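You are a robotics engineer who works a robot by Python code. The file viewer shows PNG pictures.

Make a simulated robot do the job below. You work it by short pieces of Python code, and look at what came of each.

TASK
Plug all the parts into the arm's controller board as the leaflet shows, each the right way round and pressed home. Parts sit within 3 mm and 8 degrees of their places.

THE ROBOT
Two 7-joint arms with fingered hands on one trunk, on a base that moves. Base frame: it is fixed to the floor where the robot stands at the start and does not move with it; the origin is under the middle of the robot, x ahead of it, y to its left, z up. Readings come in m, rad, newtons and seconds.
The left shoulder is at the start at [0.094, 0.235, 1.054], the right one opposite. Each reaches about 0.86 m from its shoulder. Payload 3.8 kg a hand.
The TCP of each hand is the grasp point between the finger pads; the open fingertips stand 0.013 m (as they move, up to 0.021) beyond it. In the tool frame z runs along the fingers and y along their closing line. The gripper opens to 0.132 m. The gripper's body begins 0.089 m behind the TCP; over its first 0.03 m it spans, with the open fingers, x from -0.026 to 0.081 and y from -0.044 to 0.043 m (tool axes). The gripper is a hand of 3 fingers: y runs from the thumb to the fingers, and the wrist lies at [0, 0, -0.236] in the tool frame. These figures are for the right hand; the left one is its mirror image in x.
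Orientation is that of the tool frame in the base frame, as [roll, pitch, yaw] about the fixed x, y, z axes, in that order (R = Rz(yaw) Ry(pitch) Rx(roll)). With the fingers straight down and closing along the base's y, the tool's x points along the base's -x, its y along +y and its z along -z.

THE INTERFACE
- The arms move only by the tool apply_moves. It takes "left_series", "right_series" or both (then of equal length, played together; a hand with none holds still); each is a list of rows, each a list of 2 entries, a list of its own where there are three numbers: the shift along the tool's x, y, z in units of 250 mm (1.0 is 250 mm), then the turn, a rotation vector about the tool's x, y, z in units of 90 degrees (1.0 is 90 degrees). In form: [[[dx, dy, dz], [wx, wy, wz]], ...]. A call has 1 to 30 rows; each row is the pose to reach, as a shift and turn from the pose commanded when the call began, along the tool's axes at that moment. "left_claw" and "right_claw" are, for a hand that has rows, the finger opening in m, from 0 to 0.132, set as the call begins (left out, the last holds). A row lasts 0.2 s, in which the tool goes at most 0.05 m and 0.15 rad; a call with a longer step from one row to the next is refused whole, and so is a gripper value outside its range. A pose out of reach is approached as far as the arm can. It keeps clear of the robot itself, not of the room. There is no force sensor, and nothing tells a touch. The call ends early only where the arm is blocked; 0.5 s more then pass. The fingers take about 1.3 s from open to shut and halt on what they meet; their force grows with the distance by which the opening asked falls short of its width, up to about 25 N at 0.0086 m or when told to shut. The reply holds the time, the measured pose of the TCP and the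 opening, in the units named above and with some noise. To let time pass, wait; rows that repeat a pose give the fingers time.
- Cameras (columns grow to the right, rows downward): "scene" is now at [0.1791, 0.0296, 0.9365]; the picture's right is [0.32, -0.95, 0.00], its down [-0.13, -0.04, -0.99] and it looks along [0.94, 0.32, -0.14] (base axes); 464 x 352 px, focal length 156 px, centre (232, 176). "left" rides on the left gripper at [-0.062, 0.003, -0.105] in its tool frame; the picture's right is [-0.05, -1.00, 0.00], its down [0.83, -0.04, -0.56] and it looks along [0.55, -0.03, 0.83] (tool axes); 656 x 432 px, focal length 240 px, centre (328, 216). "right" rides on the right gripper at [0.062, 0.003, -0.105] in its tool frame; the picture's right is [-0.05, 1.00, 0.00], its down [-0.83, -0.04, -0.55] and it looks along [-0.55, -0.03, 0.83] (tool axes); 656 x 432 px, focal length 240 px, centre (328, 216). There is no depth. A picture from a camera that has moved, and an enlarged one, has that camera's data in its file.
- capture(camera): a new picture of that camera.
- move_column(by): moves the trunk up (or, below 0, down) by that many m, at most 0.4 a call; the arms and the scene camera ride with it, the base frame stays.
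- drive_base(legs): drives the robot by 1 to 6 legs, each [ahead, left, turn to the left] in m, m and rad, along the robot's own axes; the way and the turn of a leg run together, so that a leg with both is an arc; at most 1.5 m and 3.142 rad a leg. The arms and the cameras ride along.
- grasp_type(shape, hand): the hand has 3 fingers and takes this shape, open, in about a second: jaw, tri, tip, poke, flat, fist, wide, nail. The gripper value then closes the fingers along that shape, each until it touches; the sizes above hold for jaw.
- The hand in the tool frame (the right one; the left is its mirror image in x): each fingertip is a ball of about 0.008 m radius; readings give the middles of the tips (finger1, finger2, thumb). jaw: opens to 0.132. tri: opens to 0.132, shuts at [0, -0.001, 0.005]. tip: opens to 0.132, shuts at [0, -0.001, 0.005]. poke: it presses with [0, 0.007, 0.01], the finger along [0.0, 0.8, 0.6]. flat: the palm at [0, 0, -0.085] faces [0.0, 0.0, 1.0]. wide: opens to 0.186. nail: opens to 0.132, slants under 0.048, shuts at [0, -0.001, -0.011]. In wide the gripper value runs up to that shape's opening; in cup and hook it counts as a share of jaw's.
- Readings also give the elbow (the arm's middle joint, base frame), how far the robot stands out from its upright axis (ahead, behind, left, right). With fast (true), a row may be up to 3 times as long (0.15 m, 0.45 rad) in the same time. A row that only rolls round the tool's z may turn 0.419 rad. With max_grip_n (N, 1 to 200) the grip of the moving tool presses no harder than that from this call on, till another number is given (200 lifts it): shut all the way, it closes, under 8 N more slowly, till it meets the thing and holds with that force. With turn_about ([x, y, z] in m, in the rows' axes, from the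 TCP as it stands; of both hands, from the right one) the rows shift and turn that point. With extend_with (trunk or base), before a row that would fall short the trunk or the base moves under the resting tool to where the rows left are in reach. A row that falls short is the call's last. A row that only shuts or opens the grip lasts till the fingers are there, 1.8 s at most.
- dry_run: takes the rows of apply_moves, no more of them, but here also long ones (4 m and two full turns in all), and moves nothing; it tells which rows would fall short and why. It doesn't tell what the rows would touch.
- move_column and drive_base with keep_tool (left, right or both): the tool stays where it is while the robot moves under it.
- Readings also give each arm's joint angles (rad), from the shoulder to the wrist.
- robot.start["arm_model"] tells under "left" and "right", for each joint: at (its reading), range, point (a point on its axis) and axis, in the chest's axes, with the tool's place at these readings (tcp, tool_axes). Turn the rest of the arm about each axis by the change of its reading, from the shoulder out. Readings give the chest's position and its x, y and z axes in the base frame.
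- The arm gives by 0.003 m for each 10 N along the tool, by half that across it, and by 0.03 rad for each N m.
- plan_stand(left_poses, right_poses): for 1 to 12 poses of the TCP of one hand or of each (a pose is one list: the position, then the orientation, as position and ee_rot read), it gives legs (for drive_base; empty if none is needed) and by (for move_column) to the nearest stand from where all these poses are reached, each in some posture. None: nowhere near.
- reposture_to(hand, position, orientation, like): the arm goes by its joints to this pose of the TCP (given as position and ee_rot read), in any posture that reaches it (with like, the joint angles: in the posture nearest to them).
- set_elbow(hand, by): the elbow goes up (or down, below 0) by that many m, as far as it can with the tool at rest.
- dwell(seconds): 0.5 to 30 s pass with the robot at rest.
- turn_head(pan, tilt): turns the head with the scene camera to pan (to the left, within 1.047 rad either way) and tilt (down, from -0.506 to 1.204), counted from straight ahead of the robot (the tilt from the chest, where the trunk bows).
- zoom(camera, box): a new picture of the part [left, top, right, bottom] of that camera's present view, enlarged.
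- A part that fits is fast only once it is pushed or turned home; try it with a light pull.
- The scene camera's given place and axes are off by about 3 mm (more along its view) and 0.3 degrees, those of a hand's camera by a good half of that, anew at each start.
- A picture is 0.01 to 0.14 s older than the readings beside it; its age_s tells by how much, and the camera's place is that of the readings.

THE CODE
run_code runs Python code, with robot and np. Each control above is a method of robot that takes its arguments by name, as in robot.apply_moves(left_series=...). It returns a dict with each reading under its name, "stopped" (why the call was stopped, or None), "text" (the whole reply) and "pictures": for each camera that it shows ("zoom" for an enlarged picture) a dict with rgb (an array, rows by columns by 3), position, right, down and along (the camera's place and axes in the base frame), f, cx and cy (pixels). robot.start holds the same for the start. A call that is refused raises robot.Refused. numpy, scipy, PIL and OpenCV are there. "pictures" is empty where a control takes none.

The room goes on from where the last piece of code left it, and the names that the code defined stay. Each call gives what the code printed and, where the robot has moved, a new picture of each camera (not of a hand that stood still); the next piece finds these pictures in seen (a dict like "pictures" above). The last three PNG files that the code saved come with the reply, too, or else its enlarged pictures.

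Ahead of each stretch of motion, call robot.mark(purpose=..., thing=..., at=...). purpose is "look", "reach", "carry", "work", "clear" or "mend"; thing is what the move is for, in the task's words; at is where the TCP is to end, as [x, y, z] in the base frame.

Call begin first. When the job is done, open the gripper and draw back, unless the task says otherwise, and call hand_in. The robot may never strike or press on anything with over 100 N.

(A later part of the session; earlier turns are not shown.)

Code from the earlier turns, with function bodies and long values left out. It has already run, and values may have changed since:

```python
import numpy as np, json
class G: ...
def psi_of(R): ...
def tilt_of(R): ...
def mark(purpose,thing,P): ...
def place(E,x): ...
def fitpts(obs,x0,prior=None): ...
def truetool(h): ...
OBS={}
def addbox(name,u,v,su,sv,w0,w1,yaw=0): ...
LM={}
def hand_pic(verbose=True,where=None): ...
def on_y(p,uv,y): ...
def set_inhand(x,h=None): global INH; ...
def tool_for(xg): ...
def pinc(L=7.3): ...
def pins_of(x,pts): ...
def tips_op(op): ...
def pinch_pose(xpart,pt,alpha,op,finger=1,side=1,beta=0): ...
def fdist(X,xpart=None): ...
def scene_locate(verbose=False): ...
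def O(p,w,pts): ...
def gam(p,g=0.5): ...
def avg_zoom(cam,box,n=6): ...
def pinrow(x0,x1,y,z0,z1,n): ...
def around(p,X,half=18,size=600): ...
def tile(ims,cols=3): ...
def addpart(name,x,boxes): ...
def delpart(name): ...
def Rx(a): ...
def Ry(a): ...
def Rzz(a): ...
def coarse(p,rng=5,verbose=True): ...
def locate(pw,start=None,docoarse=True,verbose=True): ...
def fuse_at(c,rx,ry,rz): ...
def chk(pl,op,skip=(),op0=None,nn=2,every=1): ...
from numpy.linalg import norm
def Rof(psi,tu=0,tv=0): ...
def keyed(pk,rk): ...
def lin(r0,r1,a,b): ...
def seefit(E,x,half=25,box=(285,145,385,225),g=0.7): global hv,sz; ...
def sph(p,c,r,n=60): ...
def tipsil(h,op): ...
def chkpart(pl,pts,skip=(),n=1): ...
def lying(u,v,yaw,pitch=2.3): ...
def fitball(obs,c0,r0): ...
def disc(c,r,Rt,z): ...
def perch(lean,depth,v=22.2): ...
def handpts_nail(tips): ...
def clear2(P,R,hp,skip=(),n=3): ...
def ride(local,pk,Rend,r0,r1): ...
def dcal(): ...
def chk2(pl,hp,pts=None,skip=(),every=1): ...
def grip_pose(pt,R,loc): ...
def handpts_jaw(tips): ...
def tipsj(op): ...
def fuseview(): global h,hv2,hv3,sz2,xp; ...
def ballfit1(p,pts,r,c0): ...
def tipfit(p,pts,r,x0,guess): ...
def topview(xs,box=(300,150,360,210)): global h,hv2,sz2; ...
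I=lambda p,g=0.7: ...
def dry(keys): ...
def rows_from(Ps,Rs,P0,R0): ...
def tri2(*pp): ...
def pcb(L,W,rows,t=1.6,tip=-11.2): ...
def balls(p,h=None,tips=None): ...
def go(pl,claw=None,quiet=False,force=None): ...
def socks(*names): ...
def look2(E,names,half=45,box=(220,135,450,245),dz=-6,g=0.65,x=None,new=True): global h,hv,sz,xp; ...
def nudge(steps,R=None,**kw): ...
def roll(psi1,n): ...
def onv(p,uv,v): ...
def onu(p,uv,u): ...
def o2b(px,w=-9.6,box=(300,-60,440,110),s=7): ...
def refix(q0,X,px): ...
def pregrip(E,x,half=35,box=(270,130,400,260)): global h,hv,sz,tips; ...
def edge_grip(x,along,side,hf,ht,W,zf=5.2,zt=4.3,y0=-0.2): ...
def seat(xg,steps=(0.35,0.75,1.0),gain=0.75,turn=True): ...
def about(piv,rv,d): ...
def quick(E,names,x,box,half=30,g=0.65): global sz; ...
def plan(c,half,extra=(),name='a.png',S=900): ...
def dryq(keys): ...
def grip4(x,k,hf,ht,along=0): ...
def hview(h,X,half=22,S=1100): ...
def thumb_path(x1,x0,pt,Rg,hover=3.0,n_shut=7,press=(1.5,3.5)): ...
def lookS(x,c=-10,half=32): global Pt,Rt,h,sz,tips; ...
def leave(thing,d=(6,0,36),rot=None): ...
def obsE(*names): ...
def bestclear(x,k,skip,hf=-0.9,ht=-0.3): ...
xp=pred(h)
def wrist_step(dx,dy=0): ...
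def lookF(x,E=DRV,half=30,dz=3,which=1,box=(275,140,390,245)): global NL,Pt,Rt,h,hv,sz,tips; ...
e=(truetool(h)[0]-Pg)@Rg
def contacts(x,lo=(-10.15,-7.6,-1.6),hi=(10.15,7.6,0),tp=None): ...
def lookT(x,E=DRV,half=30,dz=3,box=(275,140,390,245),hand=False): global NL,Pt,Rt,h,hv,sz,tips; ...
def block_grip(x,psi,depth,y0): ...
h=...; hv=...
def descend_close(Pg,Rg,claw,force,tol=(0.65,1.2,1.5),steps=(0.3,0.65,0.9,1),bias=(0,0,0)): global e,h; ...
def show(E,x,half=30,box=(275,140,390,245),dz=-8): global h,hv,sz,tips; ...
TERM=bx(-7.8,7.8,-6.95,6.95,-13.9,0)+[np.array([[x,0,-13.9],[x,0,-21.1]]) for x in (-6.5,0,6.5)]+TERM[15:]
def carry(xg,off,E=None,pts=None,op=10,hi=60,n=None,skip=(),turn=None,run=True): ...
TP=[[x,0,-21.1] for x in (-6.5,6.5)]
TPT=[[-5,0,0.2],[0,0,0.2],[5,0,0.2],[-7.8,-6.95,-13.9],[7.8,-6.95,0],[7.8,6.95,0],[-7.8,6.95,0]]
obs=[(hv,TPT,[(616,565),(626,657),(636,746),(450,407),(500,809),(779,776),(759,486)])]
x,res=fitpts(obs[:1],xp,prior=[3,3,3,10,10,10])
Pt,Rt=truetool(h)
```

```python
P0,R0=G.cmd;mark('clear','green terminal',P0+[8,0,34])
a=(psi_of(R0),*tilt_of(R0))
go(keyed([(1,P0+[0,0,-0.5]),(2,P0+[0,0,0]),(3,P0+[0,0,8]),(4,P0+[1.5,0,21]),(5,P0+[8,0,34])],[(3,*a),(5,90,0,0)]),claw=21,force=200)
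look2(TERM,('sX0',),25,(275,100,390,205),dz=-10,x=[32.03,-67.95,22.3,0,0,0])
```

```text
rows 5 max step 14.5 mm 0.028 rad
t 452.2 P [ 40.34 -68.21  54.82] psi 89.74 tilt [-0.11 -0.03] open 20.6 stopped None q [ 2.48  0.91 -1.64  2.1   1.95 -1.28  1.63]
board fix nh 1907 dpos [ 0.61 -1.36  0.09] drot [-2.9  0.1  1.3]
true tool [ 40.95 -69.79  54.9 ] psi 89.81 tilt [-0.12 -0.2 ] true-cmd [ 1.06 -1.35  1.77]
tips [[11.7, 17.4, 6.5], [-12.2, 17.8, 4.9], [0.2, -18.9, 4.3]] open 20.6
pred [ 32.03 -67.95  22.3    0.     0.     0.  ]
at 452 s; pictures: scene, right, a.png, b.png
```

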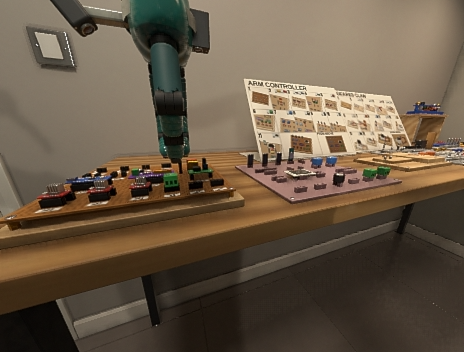

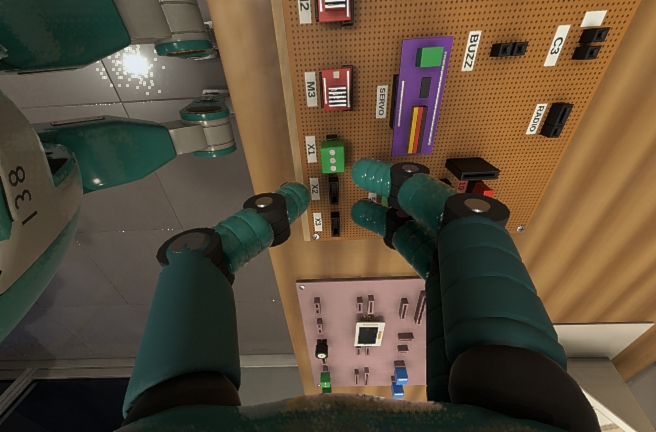

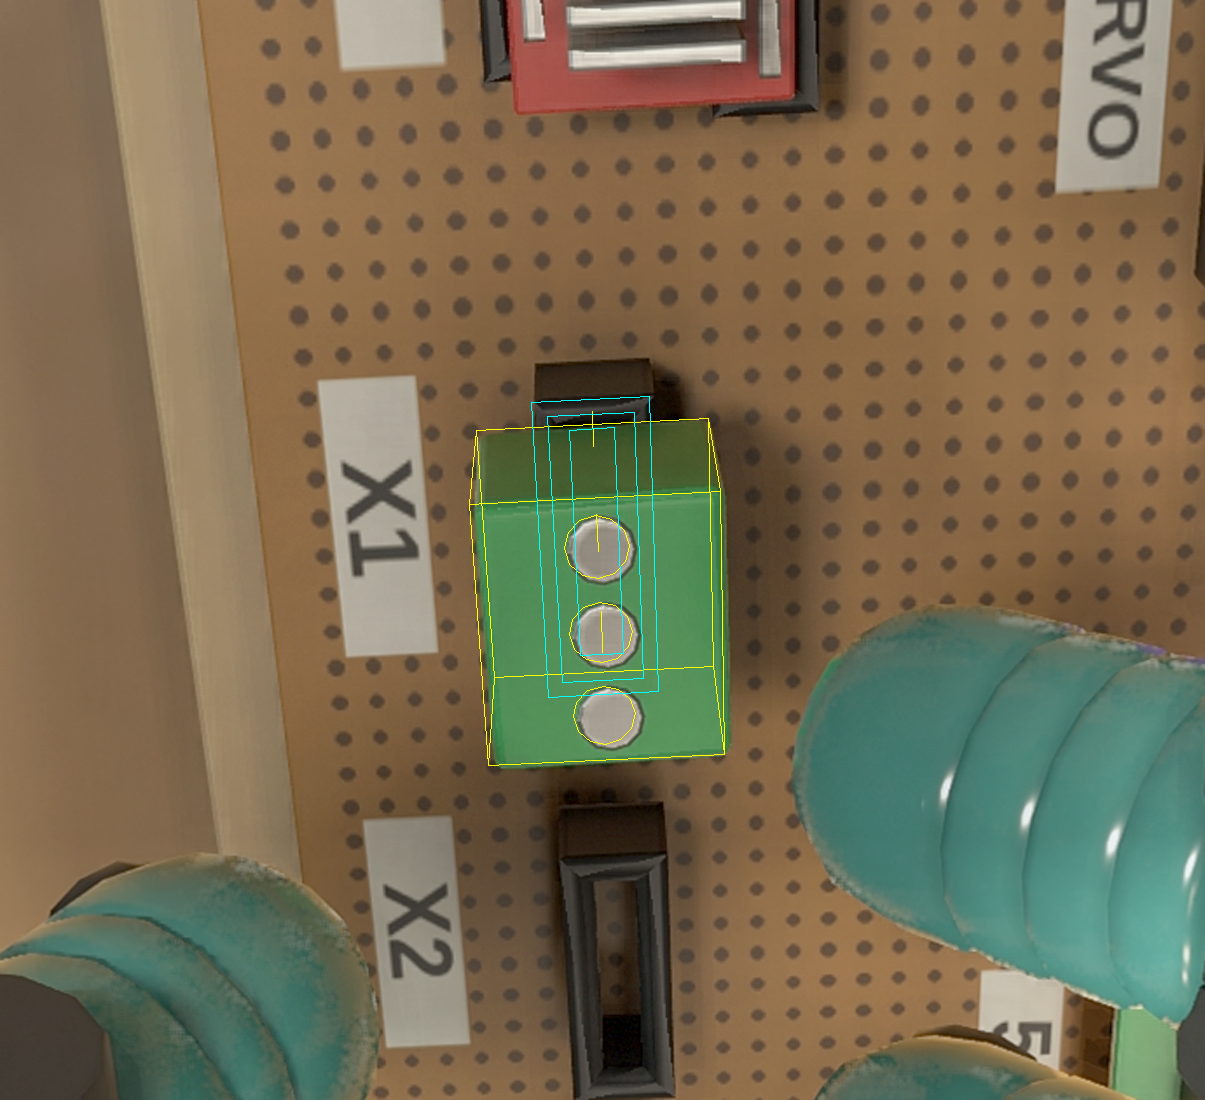

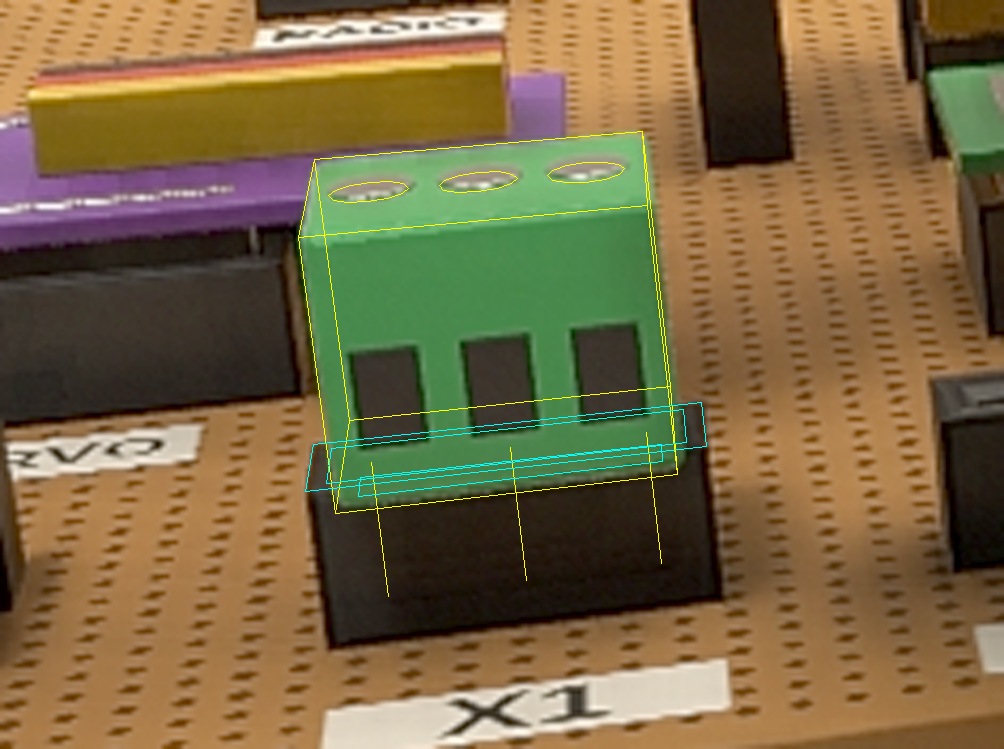

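```python
addbox('X1',32,-68,15.8,14,8.5,22.5)
def approach(Pg,Rg,thing,off=(0.3,-0.7,1.1),hover=17,hi=62,claw=None,op=21,skip=(),psi=None,run=True):
    P0,R0=G.cmd;Ph=Pg-np.array(off)+[0,0,hover];a0=(psi_of(R0),*tilt_of(R0));ps=psi_of(Rg) if psi is None else psi
    if psi is None: ps+=360*np.round((a0[0]-ps)/360)
    L=norm((Ph-P0)[:2]);u=np.r_[(Ph-P0)[:2]/L,0];m=max(3,int(np.ceil((L-50)/40)),int(np.ceil(abs(ps-a0[0])/8.2))-4);zt=max(hi,P0[2],Ph[2]+15)
    k=[(1,np.r_[(P0+u*14)[:2],min(zt,P0[2]+7)]),(1+(m+1)//2,np.r_[(P0+u*(14+(L-50)*((m+1)//2)/m))[:2],zt]),(1+m,np.r_[(Ph-u*36)[:2],max(zt-8,Ph[2]+16)]),(3+m,Ph-u*3+[0,0,8]),(5+m,Ph)]
    pl=keyed(k,lin(0,4+m,a0,(ps,*tilt_of(Rg))))
    chk2(pl,handpts_jaw(tipsj(op)),skip=skip,every=3);tx=robot.dry_run(right_series=rows_from(*pl))['text'][:120];print(tx)
    if run and tx.startswith('every'): mark('reach',thing,Pg);go(pl,claw=claw)
    return pl
xT=np.array([380,-92.72,4.3,0,0,0.]);Pg,Rg=block_grip(xT,90,4.5,0.5);print(Pg)
pl=approach(Pg,Rg,'green terminal',hover=19)
pregrip(TERM,xT,half=28,box=(275,125,390,230))
```

```text
[380.   -93.22   4.5 ]
rows 13 max step 41.9 mm 0.000 rad
0 [ 54.9 -70.8  61.9] [(26.6, 'X1', 'f1n'), (34.7, 'buck.1', 'f2n')] 
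3 [160.3 -78.2  63.7] [(59.6, 'board', 'f1n'), (60.3, 'sX2', 'f1n')] 
6 [279.6 -86.7  61.6] [(46.7, 'buzz', 'thn'), (56.2, 'disp.1', 'f2n')] 
9 [366.1 -92.8  44.5] [(28.2, 'term1', 'f2n'), (41.9, 'term2', 'f2n')] 
12 [380.8 -93.9  24.2] [(10.4, 'term1', 'f1'), (18.5, 'term2', 'f2')] 
every row is in reach
right fingertips at the last pose, as now bent (base frame): [[0.538, 0.075, 0.861], [0.534, 0.051
t 455.1 P [380.89 -92.2   21.12] psi 89.74 tilt [-0.17 -0.15] open 20.6 stopped None q [ 2.3   2.04 -1.77  2.33  1.77 -1.45  0.74]
tray fix 7 adj [-0.2  -2.06  1.13 -1.62  0.89  1.91] res {} rms 0.07
true tool [380.6  -94.31  22.19] psi 89.85 tilt [-0.22 -0.24] true-cmd [ 0.9  -1.79 -0.21]
open 20.6 [[11.7, 17.4, 6.5], [-12.2, 17.8, 4.9], [0.2, -18.9, 4.3]] 
tips in part frame [[-11.08, 15.81, 11.36], [12.83, 16.15, 12.87], [0.33, -20.51, 13.67]]
at 455 s; pictures: scene, right, a.png, b.png
```

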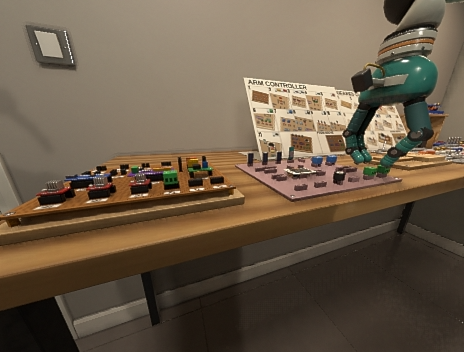

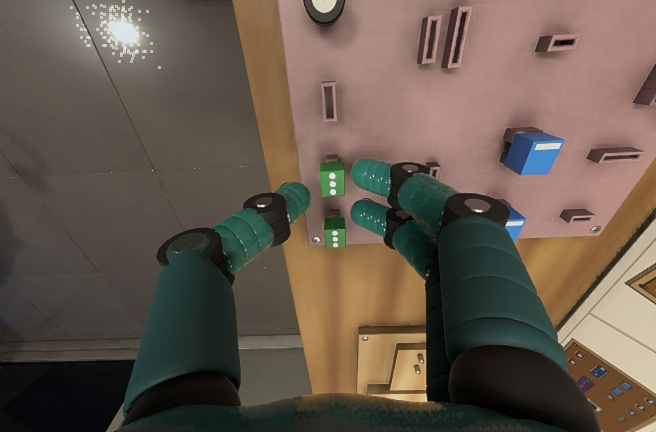

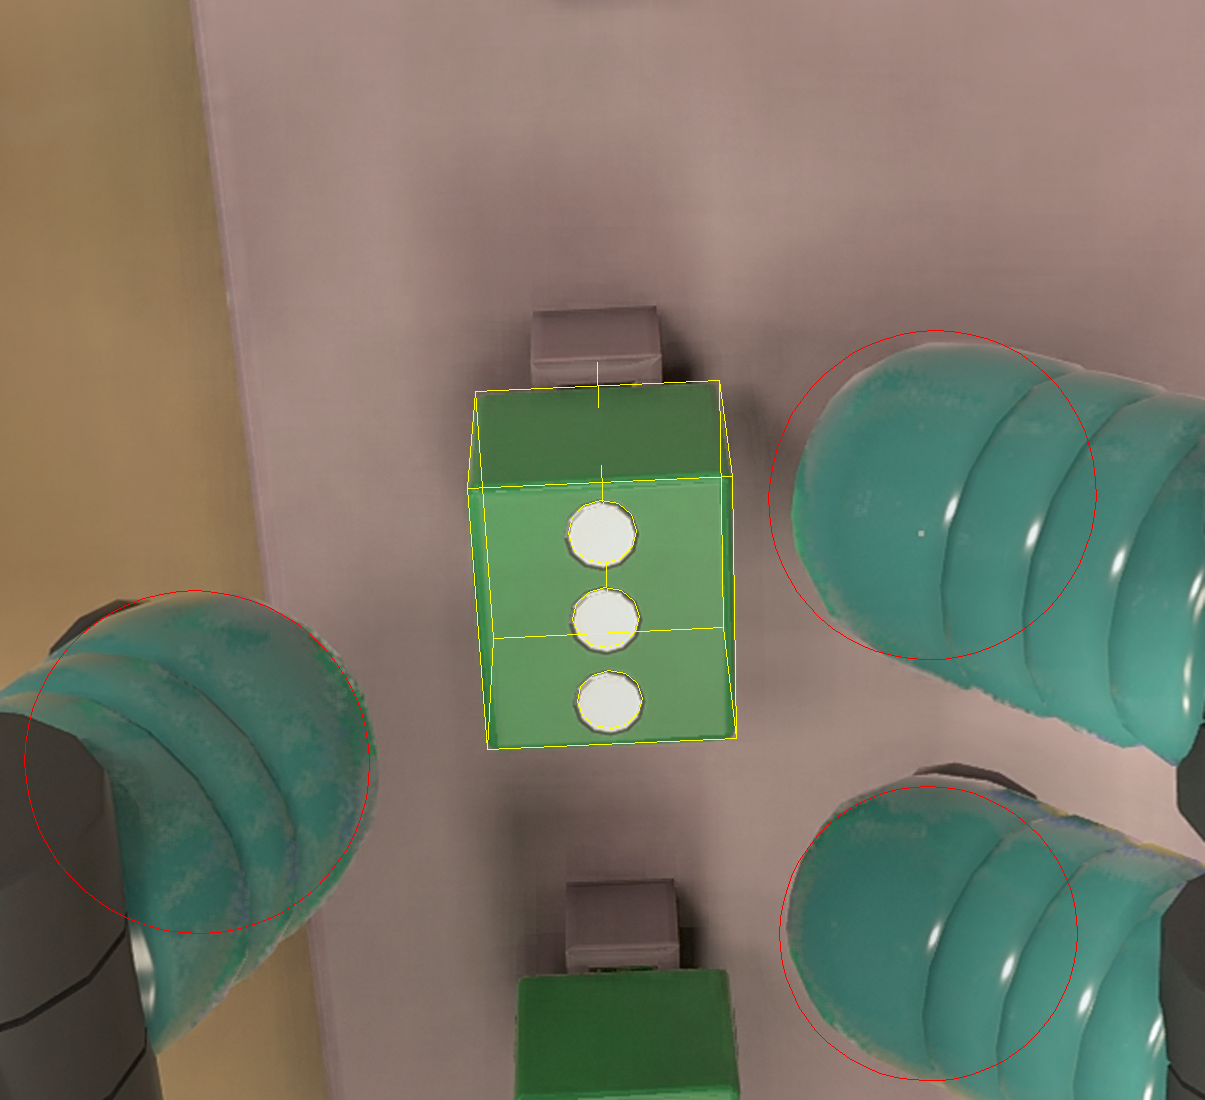

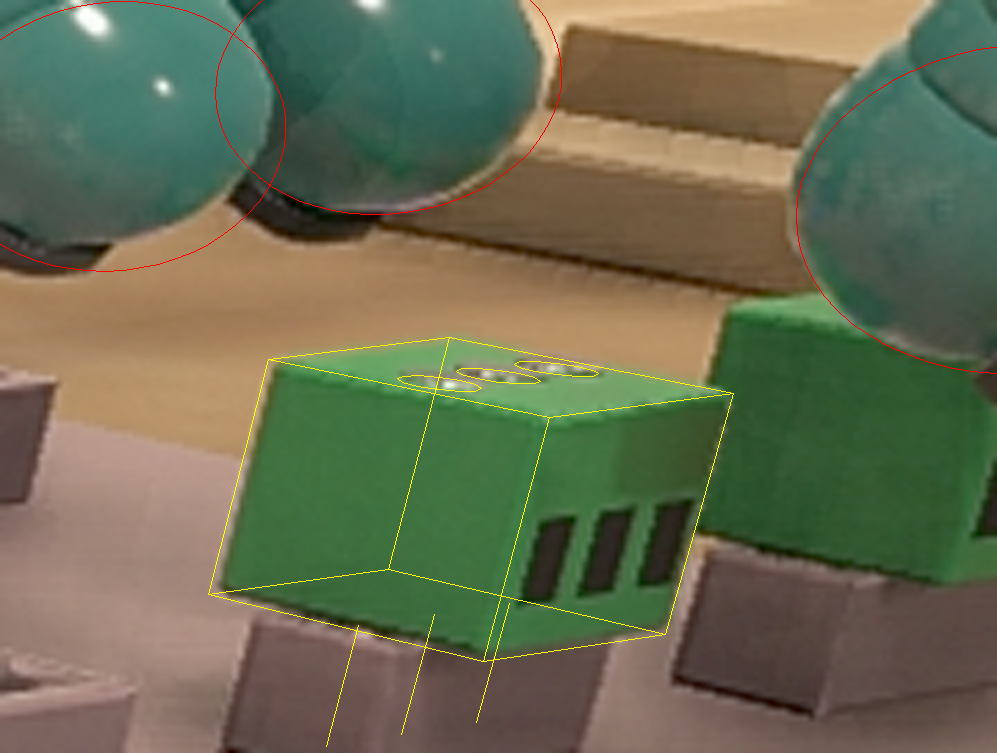

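```python
LM.pop('term1',None);OBS.pop('term1',None)
ok=descend_close(Pg,Rg,2.6,7,bias=(0.2,0.7,-0.6));print(ok)
pregrip(TERM,xT,half=28,box=(275,140,390,245))
```

```text
move [ -0.4    1.79 -18.29]
t 456.1 P [377.56 -90.54   5.02] psi 90.25 tilt [-0.06  0.26] open 20.6 stopped None q [ 2.26  2.02 -1.79  2.34  1.72 -1.39  0.75]
tray fix 5 adj [ 0.86 -1.49 -0.27 -1.31 -2.02  1.28] res {} rms 0.05
true tool [378.63 -92.1    4.87] psi 90.33 tilt [0.06 0.19] true-cmd [-0.67 -1.37  0.77]
err in tool axes [ 1.37  1.12 -0.37]
False
tray fix 5 adj [ 0.87 -1.46 -0.26 -1.58 -1.95  1.2 ] res {} rms 0.04
true tool [378.63 -92.09   4.87] psi 90.32 tilt [0.05 0.17] true-cmd [-0.67 -1.37  0.76]
open 20.6 [[11.7, 17.4, 6.5], [-12.2, 17.8, 4.9], [0.2, -18.9, 4.3]] 
tips in part frame [[-13.16, 17.98, -5.89], [10.74, 18.51, -4.26], [-1.46, -18.26, -3.78]]
at 456 s; pictures: scene, right, a.png, b.png
```

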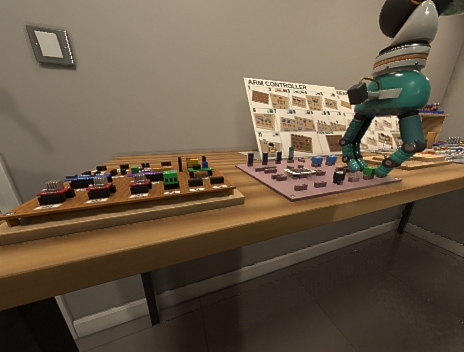

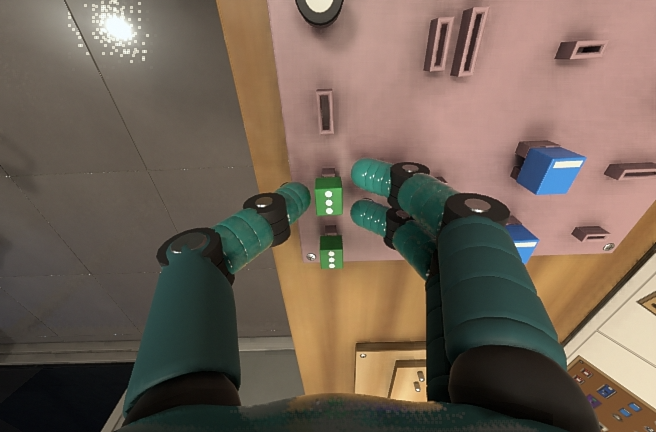

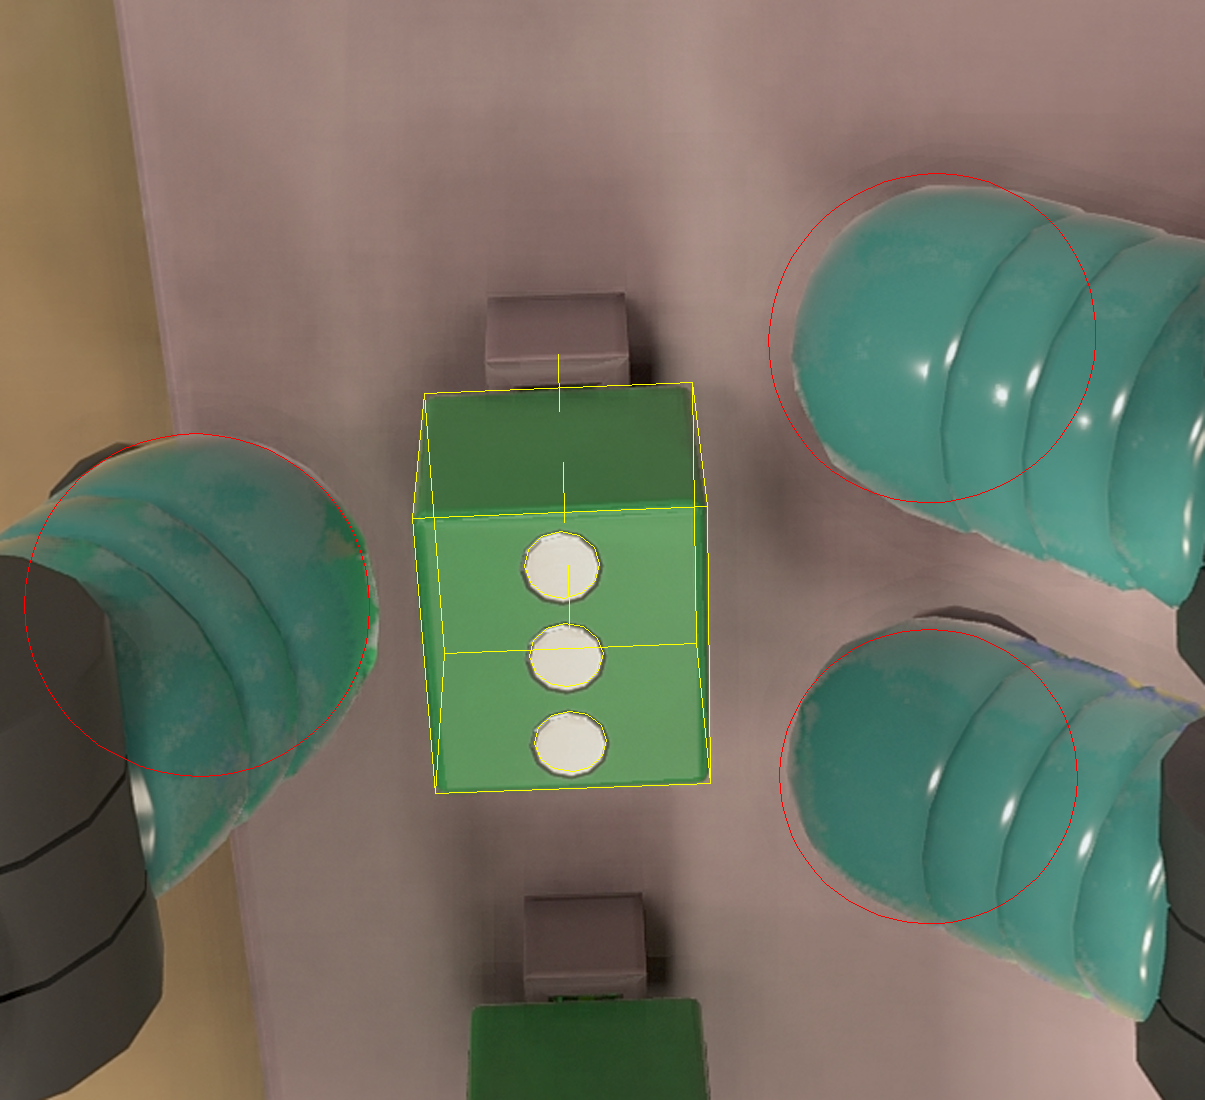

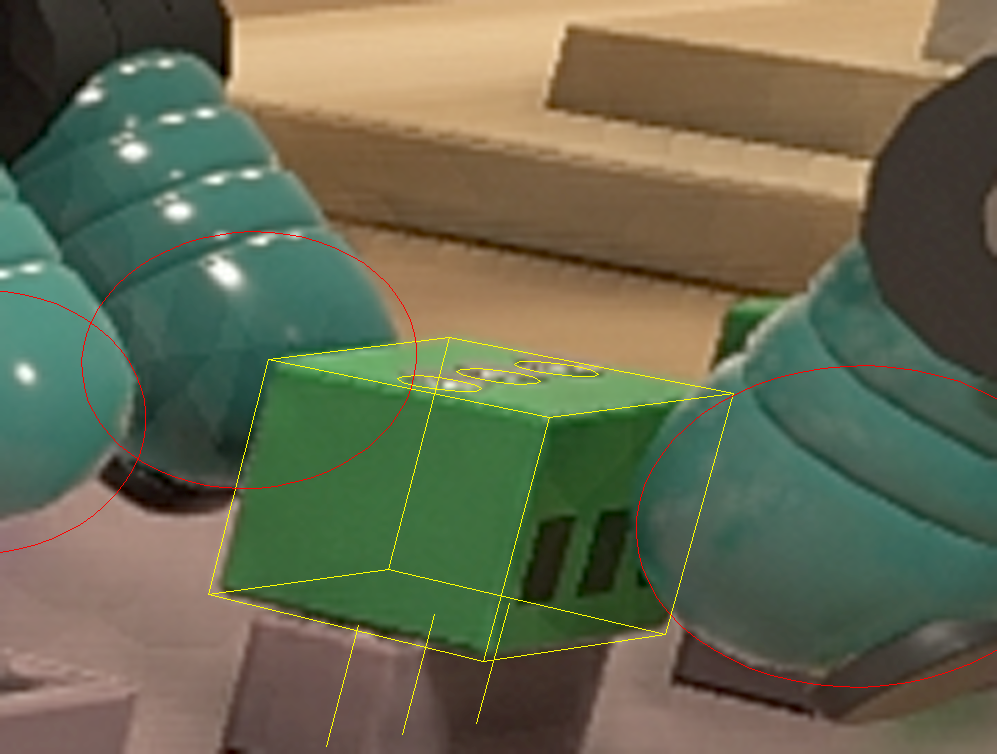

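```python
def fix_close(Pg,Rg,claw,force,tol=(0.65,1.0,1.5),gain=1.0):
    global h,e
    d=(Pg-truetool(G.h)[0])*gain;nudge([d*0.7,d])
    h=hand_pic();e=(truetool(h)[0]-Pg)@Rg;print('err in tool axes',e.round(2))
    if (np.abs(e)<tol).all(): nudge([(0,0,0)]*4,claw=claw,force=force);return True
    return False
ok=fix_close(Pg,Rg,2.6,7,gain=0.9);print(ok)
pregrip(TERM,xT,half=28,box=(275,140,390,245))
```

```text
t 456.6 P [380.15 -92.02   2.12] psi 90.25 tilt [-0.06  0.26] open 20.6 stopped None q [ 2.26  2.03 -1.8   2.34  1.72 -1.39  0.74]
tray fix 6 adj [ 0.31 -0.52  1.65 -1.93 -0.58  0.74] res {} rms 0.05
true tool [380.53 -92.7    3.8 ] psi 90.30 tilt [-0.03  0.15] true-cmd [-0.   -0.96  0.03]
err in tool axes [-0.53  0.52  0.7 ]
t 458.2 P [380.05 -92.04   2.22] psi 90.25 tilt [-0.06  0.26] open 8.8 stopped None q [ 2.26  2.03 -1.8   2.34  1.72 -1.39  0.74]
True
tray fix 6 adj [ 0.31 -0.5   1.57 -1.65 -1.22  0.77] res {} rms 0.04
true tool [380.49 -92.66   3.87] psi 90.30 tilt [0.01 0.17] true-cmd [-0.03 -0.92  0.09]
open 8.8 [[12.1, 12.5, 4.9], [-11.6, 12.0, 4.9], [0.6, -14.0, 4.3]] 
tips in part frame [[-11.67, 12.51, -5.3], [12.03, 12.13, -5.3], [-0.03, -13.93, -4.78]]
at 458 s; pictures: scene, right, a.png, b.png
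```

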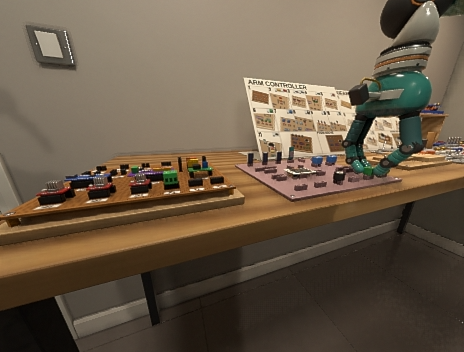

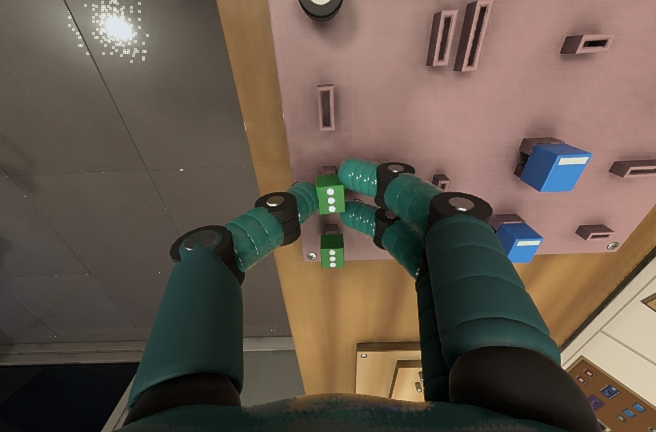

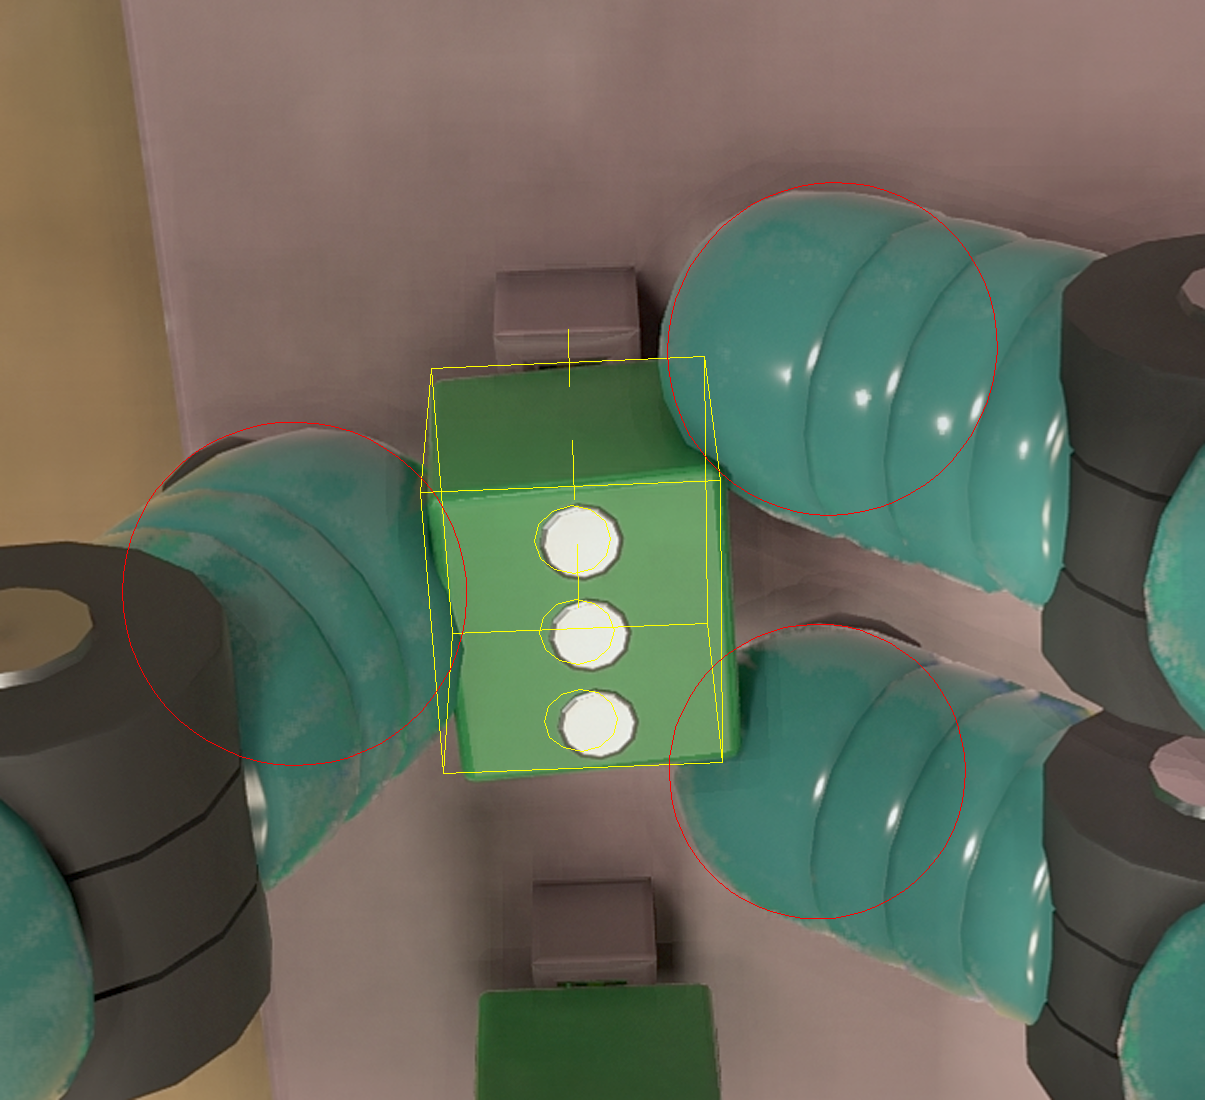

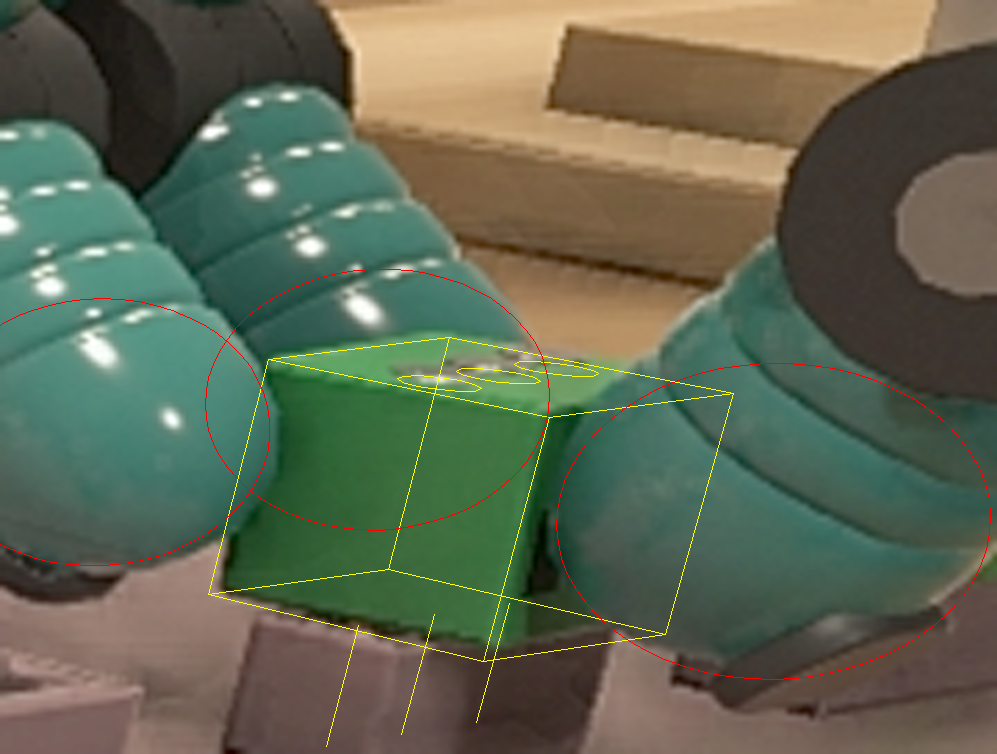

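```python
set_inhand([380,-92.1,4.4,-2,0,2.5],h)
mark('carry','green terminal',[62,-68.5,29])
nudge([(0,0,2),(0,0,6),(0,0,11),(0,0,15)])
x=show(TERM,None,half=28)
```

```text
in hand [ 0.49  0.57 -0.53]
t 459.3 P [380.72 -92.94  18.62] psi 90.25 tilt [-0.06  0.32] open 8.8 stopped None q [ 2.28  2.04 -1.76  2.34  1.76 -1.44  0.74]
tray fix 7 adj [ 0.75 -0.25  0.15 -0.96  0.33  1.3 ] res {} rms 0.08
true tool [381.43 -93.21  18.75] psi 90.33 tilt [-0.08  0.27] true-cmd [ 0.9  -1.47 -0.02]
open 8.8 [[12.1, 12.5, 4.9], [-11.6, 12.0, 4.9], [0.6, -14.0, 4.3]]
drawn at [380.93 -92.64  19.29  -1.9    0.09   2.53]
at 459 s; pictures: scene, right, a.png, b.png
```

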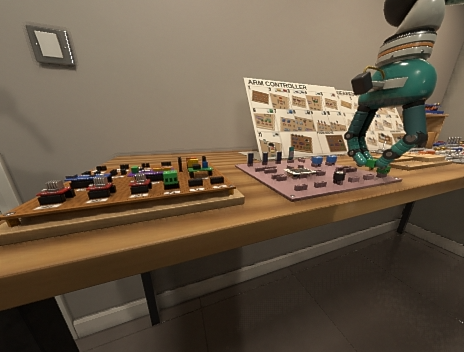

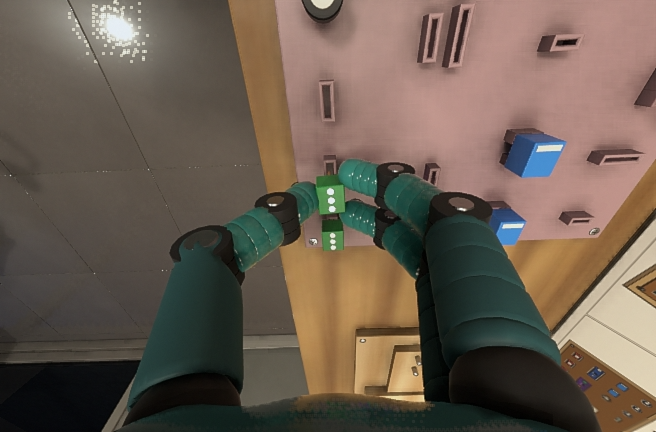

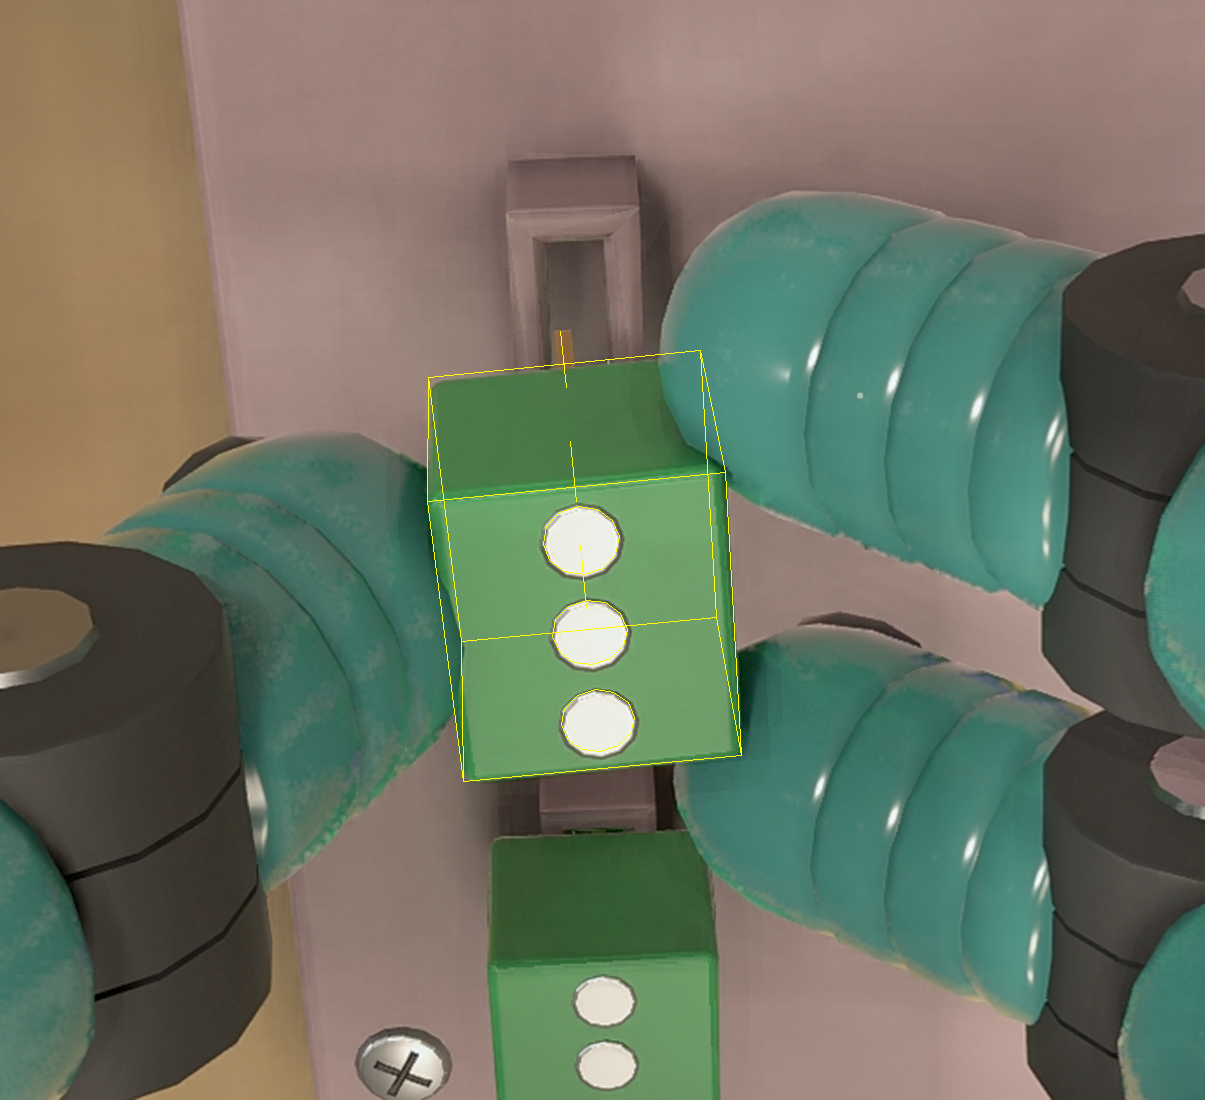

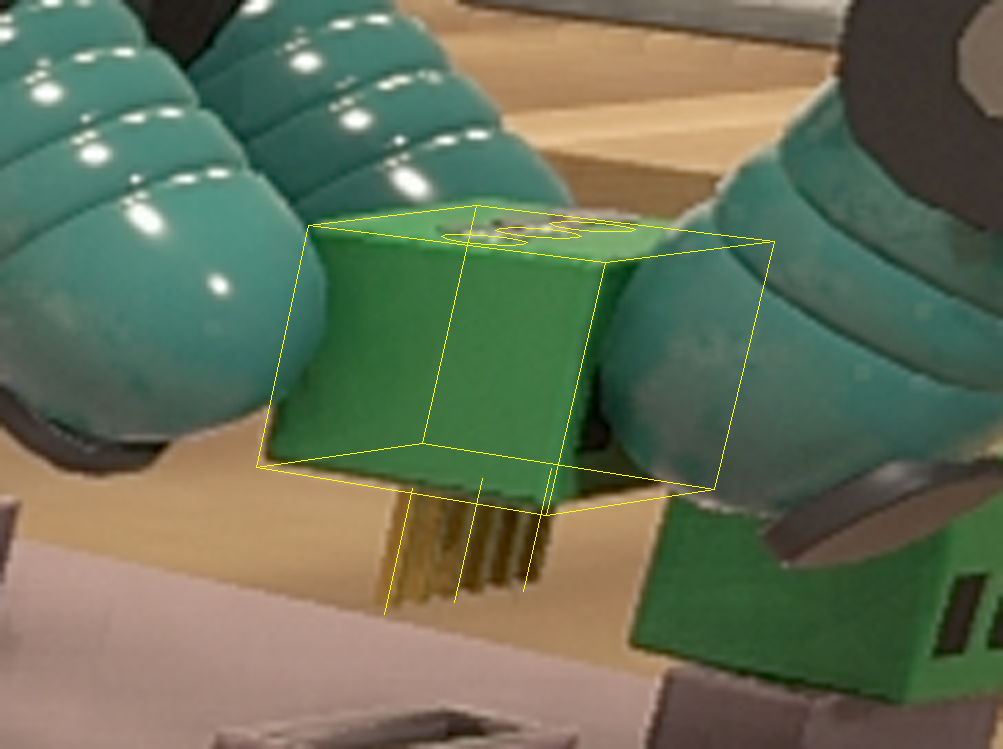

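```python
set_inhand(x+[0.1,0.05,0.25,0,-0.5,0],h)
addbox('hT1',380,-92.7,19,7,-18.2,-9.6)
xg=np.array([62.03,-67.95,34,0,0,0.]);Pg,Rg=tool_for(xg)
print(clear2(Pg-[0,0,14],Rg,handpts_jaw(tipsj(10)),skip=('sX1',),n=4))
pl=carry(xg,[0.6,-1.2,2.6],pts=list(TP)+[[7.8,6.95,-13.9],[-7.8,-6.95,-13.9]],op=10,hi=58)
look2(TERM,('sX1',),25,(275,140,390,245),dz=-14)
```

```text
in hand [ 0.39  0.62 -0.78]
[(2.7, 'buck.1', 'f2d'), (3.9, 'board', 'thn'), (5.0, 'X1', 'f1'), (5.5, 'sX2', 'f2')]
rows 19 max step 37.1 mm 0.004 rad
0 [380.3 -93.1  24.6] [(17.7, 'term2', 'f2'), (21.5, 'hT1', 'f1n')] (13.8, 'hT1')
3 [354.7 -91.2  47.7] [(44.3, 'hT1', 'f2n'), (44.4, 'buzz', 'f1n')] (38.2, 'hT1')
6 [280.6 -85.5  56.2] [(40.1, 'buzz', 'thn'), (52.3, 'yelholder', 'thn')] (33.6, 'buzz')
9 [177.5 -77.6  57.7] [(58.9, 'hD0b', 'f2n'), (60.7, 'redholder', 'thn')] (55.4, 'redholder')
12 [ 87.6 -70.7  54. ] [(31.0, 'buck.1', 'f1n'), (31.8, 'sX2', 'f2n')] (25.2, 'sX2')
15 [ 63.7 -68.9  41.6] [(12.3, 'X1', 'f1'), (21.1, 'sX1', 'f2n')] (12.8, 'sX1')
18 [ 62.7 -68.8  30.6] [(5.6, 'X1', 'f1'), (11.9, 'sX1', 'f2')] (1.8, 'sX1')
every row is in reach
right fingertips at the last pose, as now bent (base frame): [[0.612, 0.384, 0.872], [0.607, 0.361
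t 463.5 P [ 61.98 -66.57  33.42] psi 87.70 tilt [-0.95  1.96] open 8.4 stopped None q [ 2.46  0.98 -1.68  2.19  1.85 -1.23  1.69]
board fix nh 1565 dpos [ 0.9  -1.44  0.01] drot [-1.7  0.3  0.8]
true tool [ 62.85 -68.15  33.41] psi 87.74 tilt [-0.97  1.86] true-cmd [ 1.06 -0.8   2.82]
tips [[12.1, 12.5, 4.9], [-11.6, 12.0, 4.9], [0.6, -14.0, 4.3]] open 8.4
pred [ 62.49 -67.54  34.22  -0.3    0.49  -0.04]
at 464 s; pictures: scene, right, a.png, b.png
```

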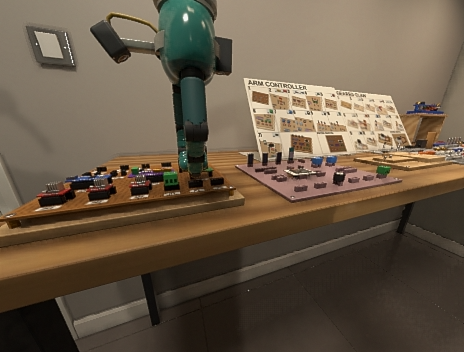

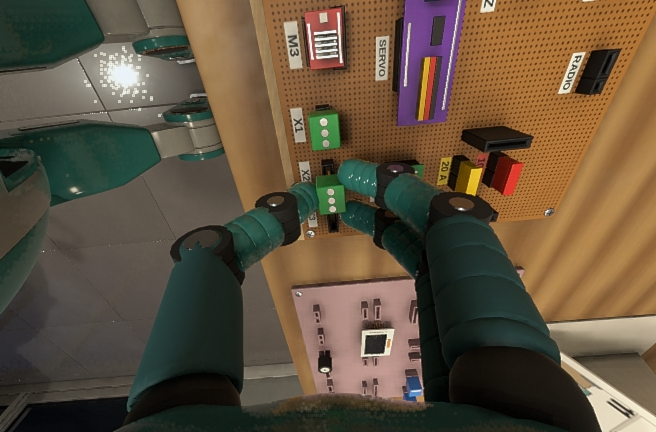

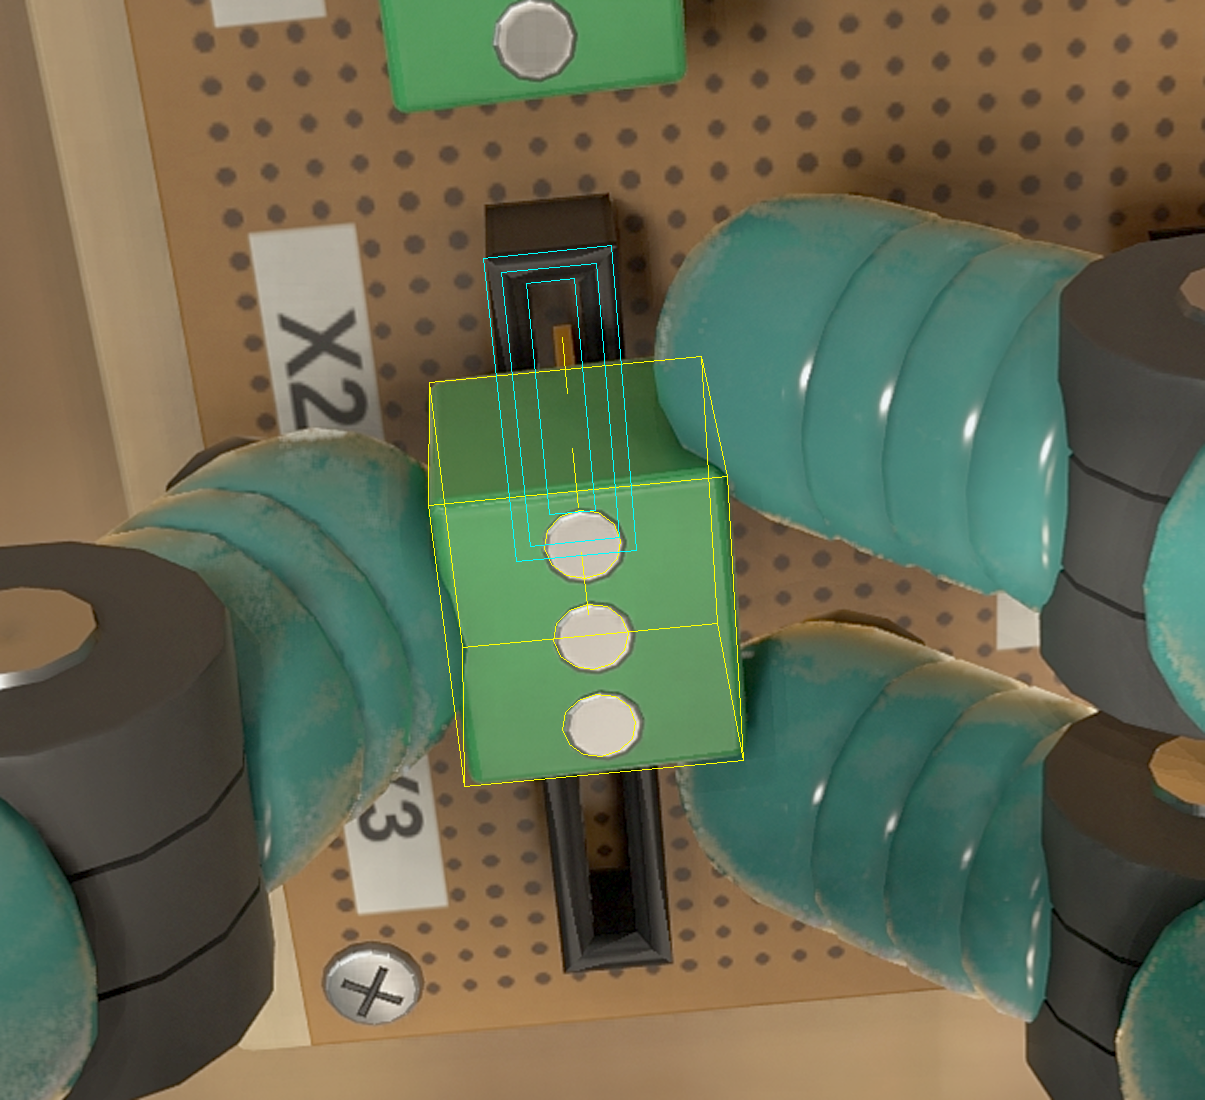

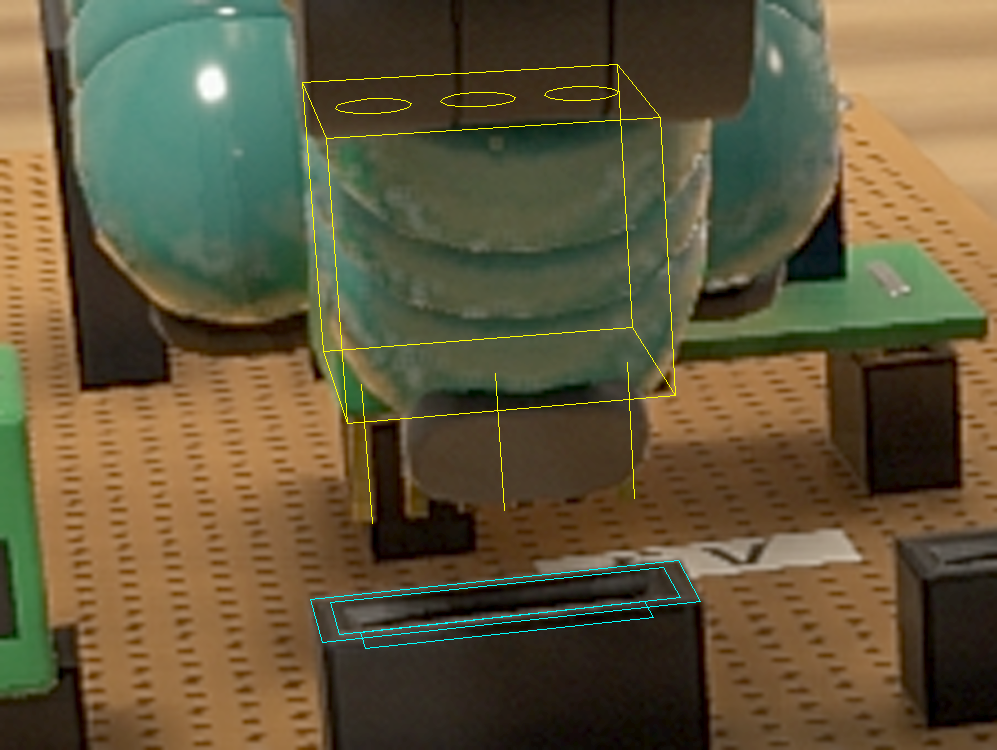

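```python
set_inhand(xp+[-0.05,0.05,0,0,1.1,0],h)
nudge([(0.25,-0.35,-1.8),(0.25,-0.35,-4),(0.25,-0.35,-5.4)])
look2(TERM,('sX1',),25,(275,140,390,245),dz=-14)
```

```text
in hand [ 0.44  0.67 -0.78]
t 464.4 P [ 62.56 -66.98  27.82] psi 87.75 tilt [-1.13  1.85] open 8.5 stopped None q [ 2.44  0.97 -1.68  2.2   1.84 -1.23  1.7 ]
board fix nh 1537 dpos [-0.14 -1.32  0.21] drot [-0.4 -2.4 -0.3]
true tool [ 62.67 -68.36  28.16] psi 87.74 tilt [-0.99  1.83] true-cmd [ 0.63 -0.65  2.97]
tips [[11.5, 11.9, 5.7], [-11.6, 12.0, 4.9], [0.0, -12.4, 3.6]] open 8.5
pred [ 62.27 -67.7   28.97  -0.34   1.61  -0.04]
at 464 s; pictures: scene, right, a.png, b.png
```

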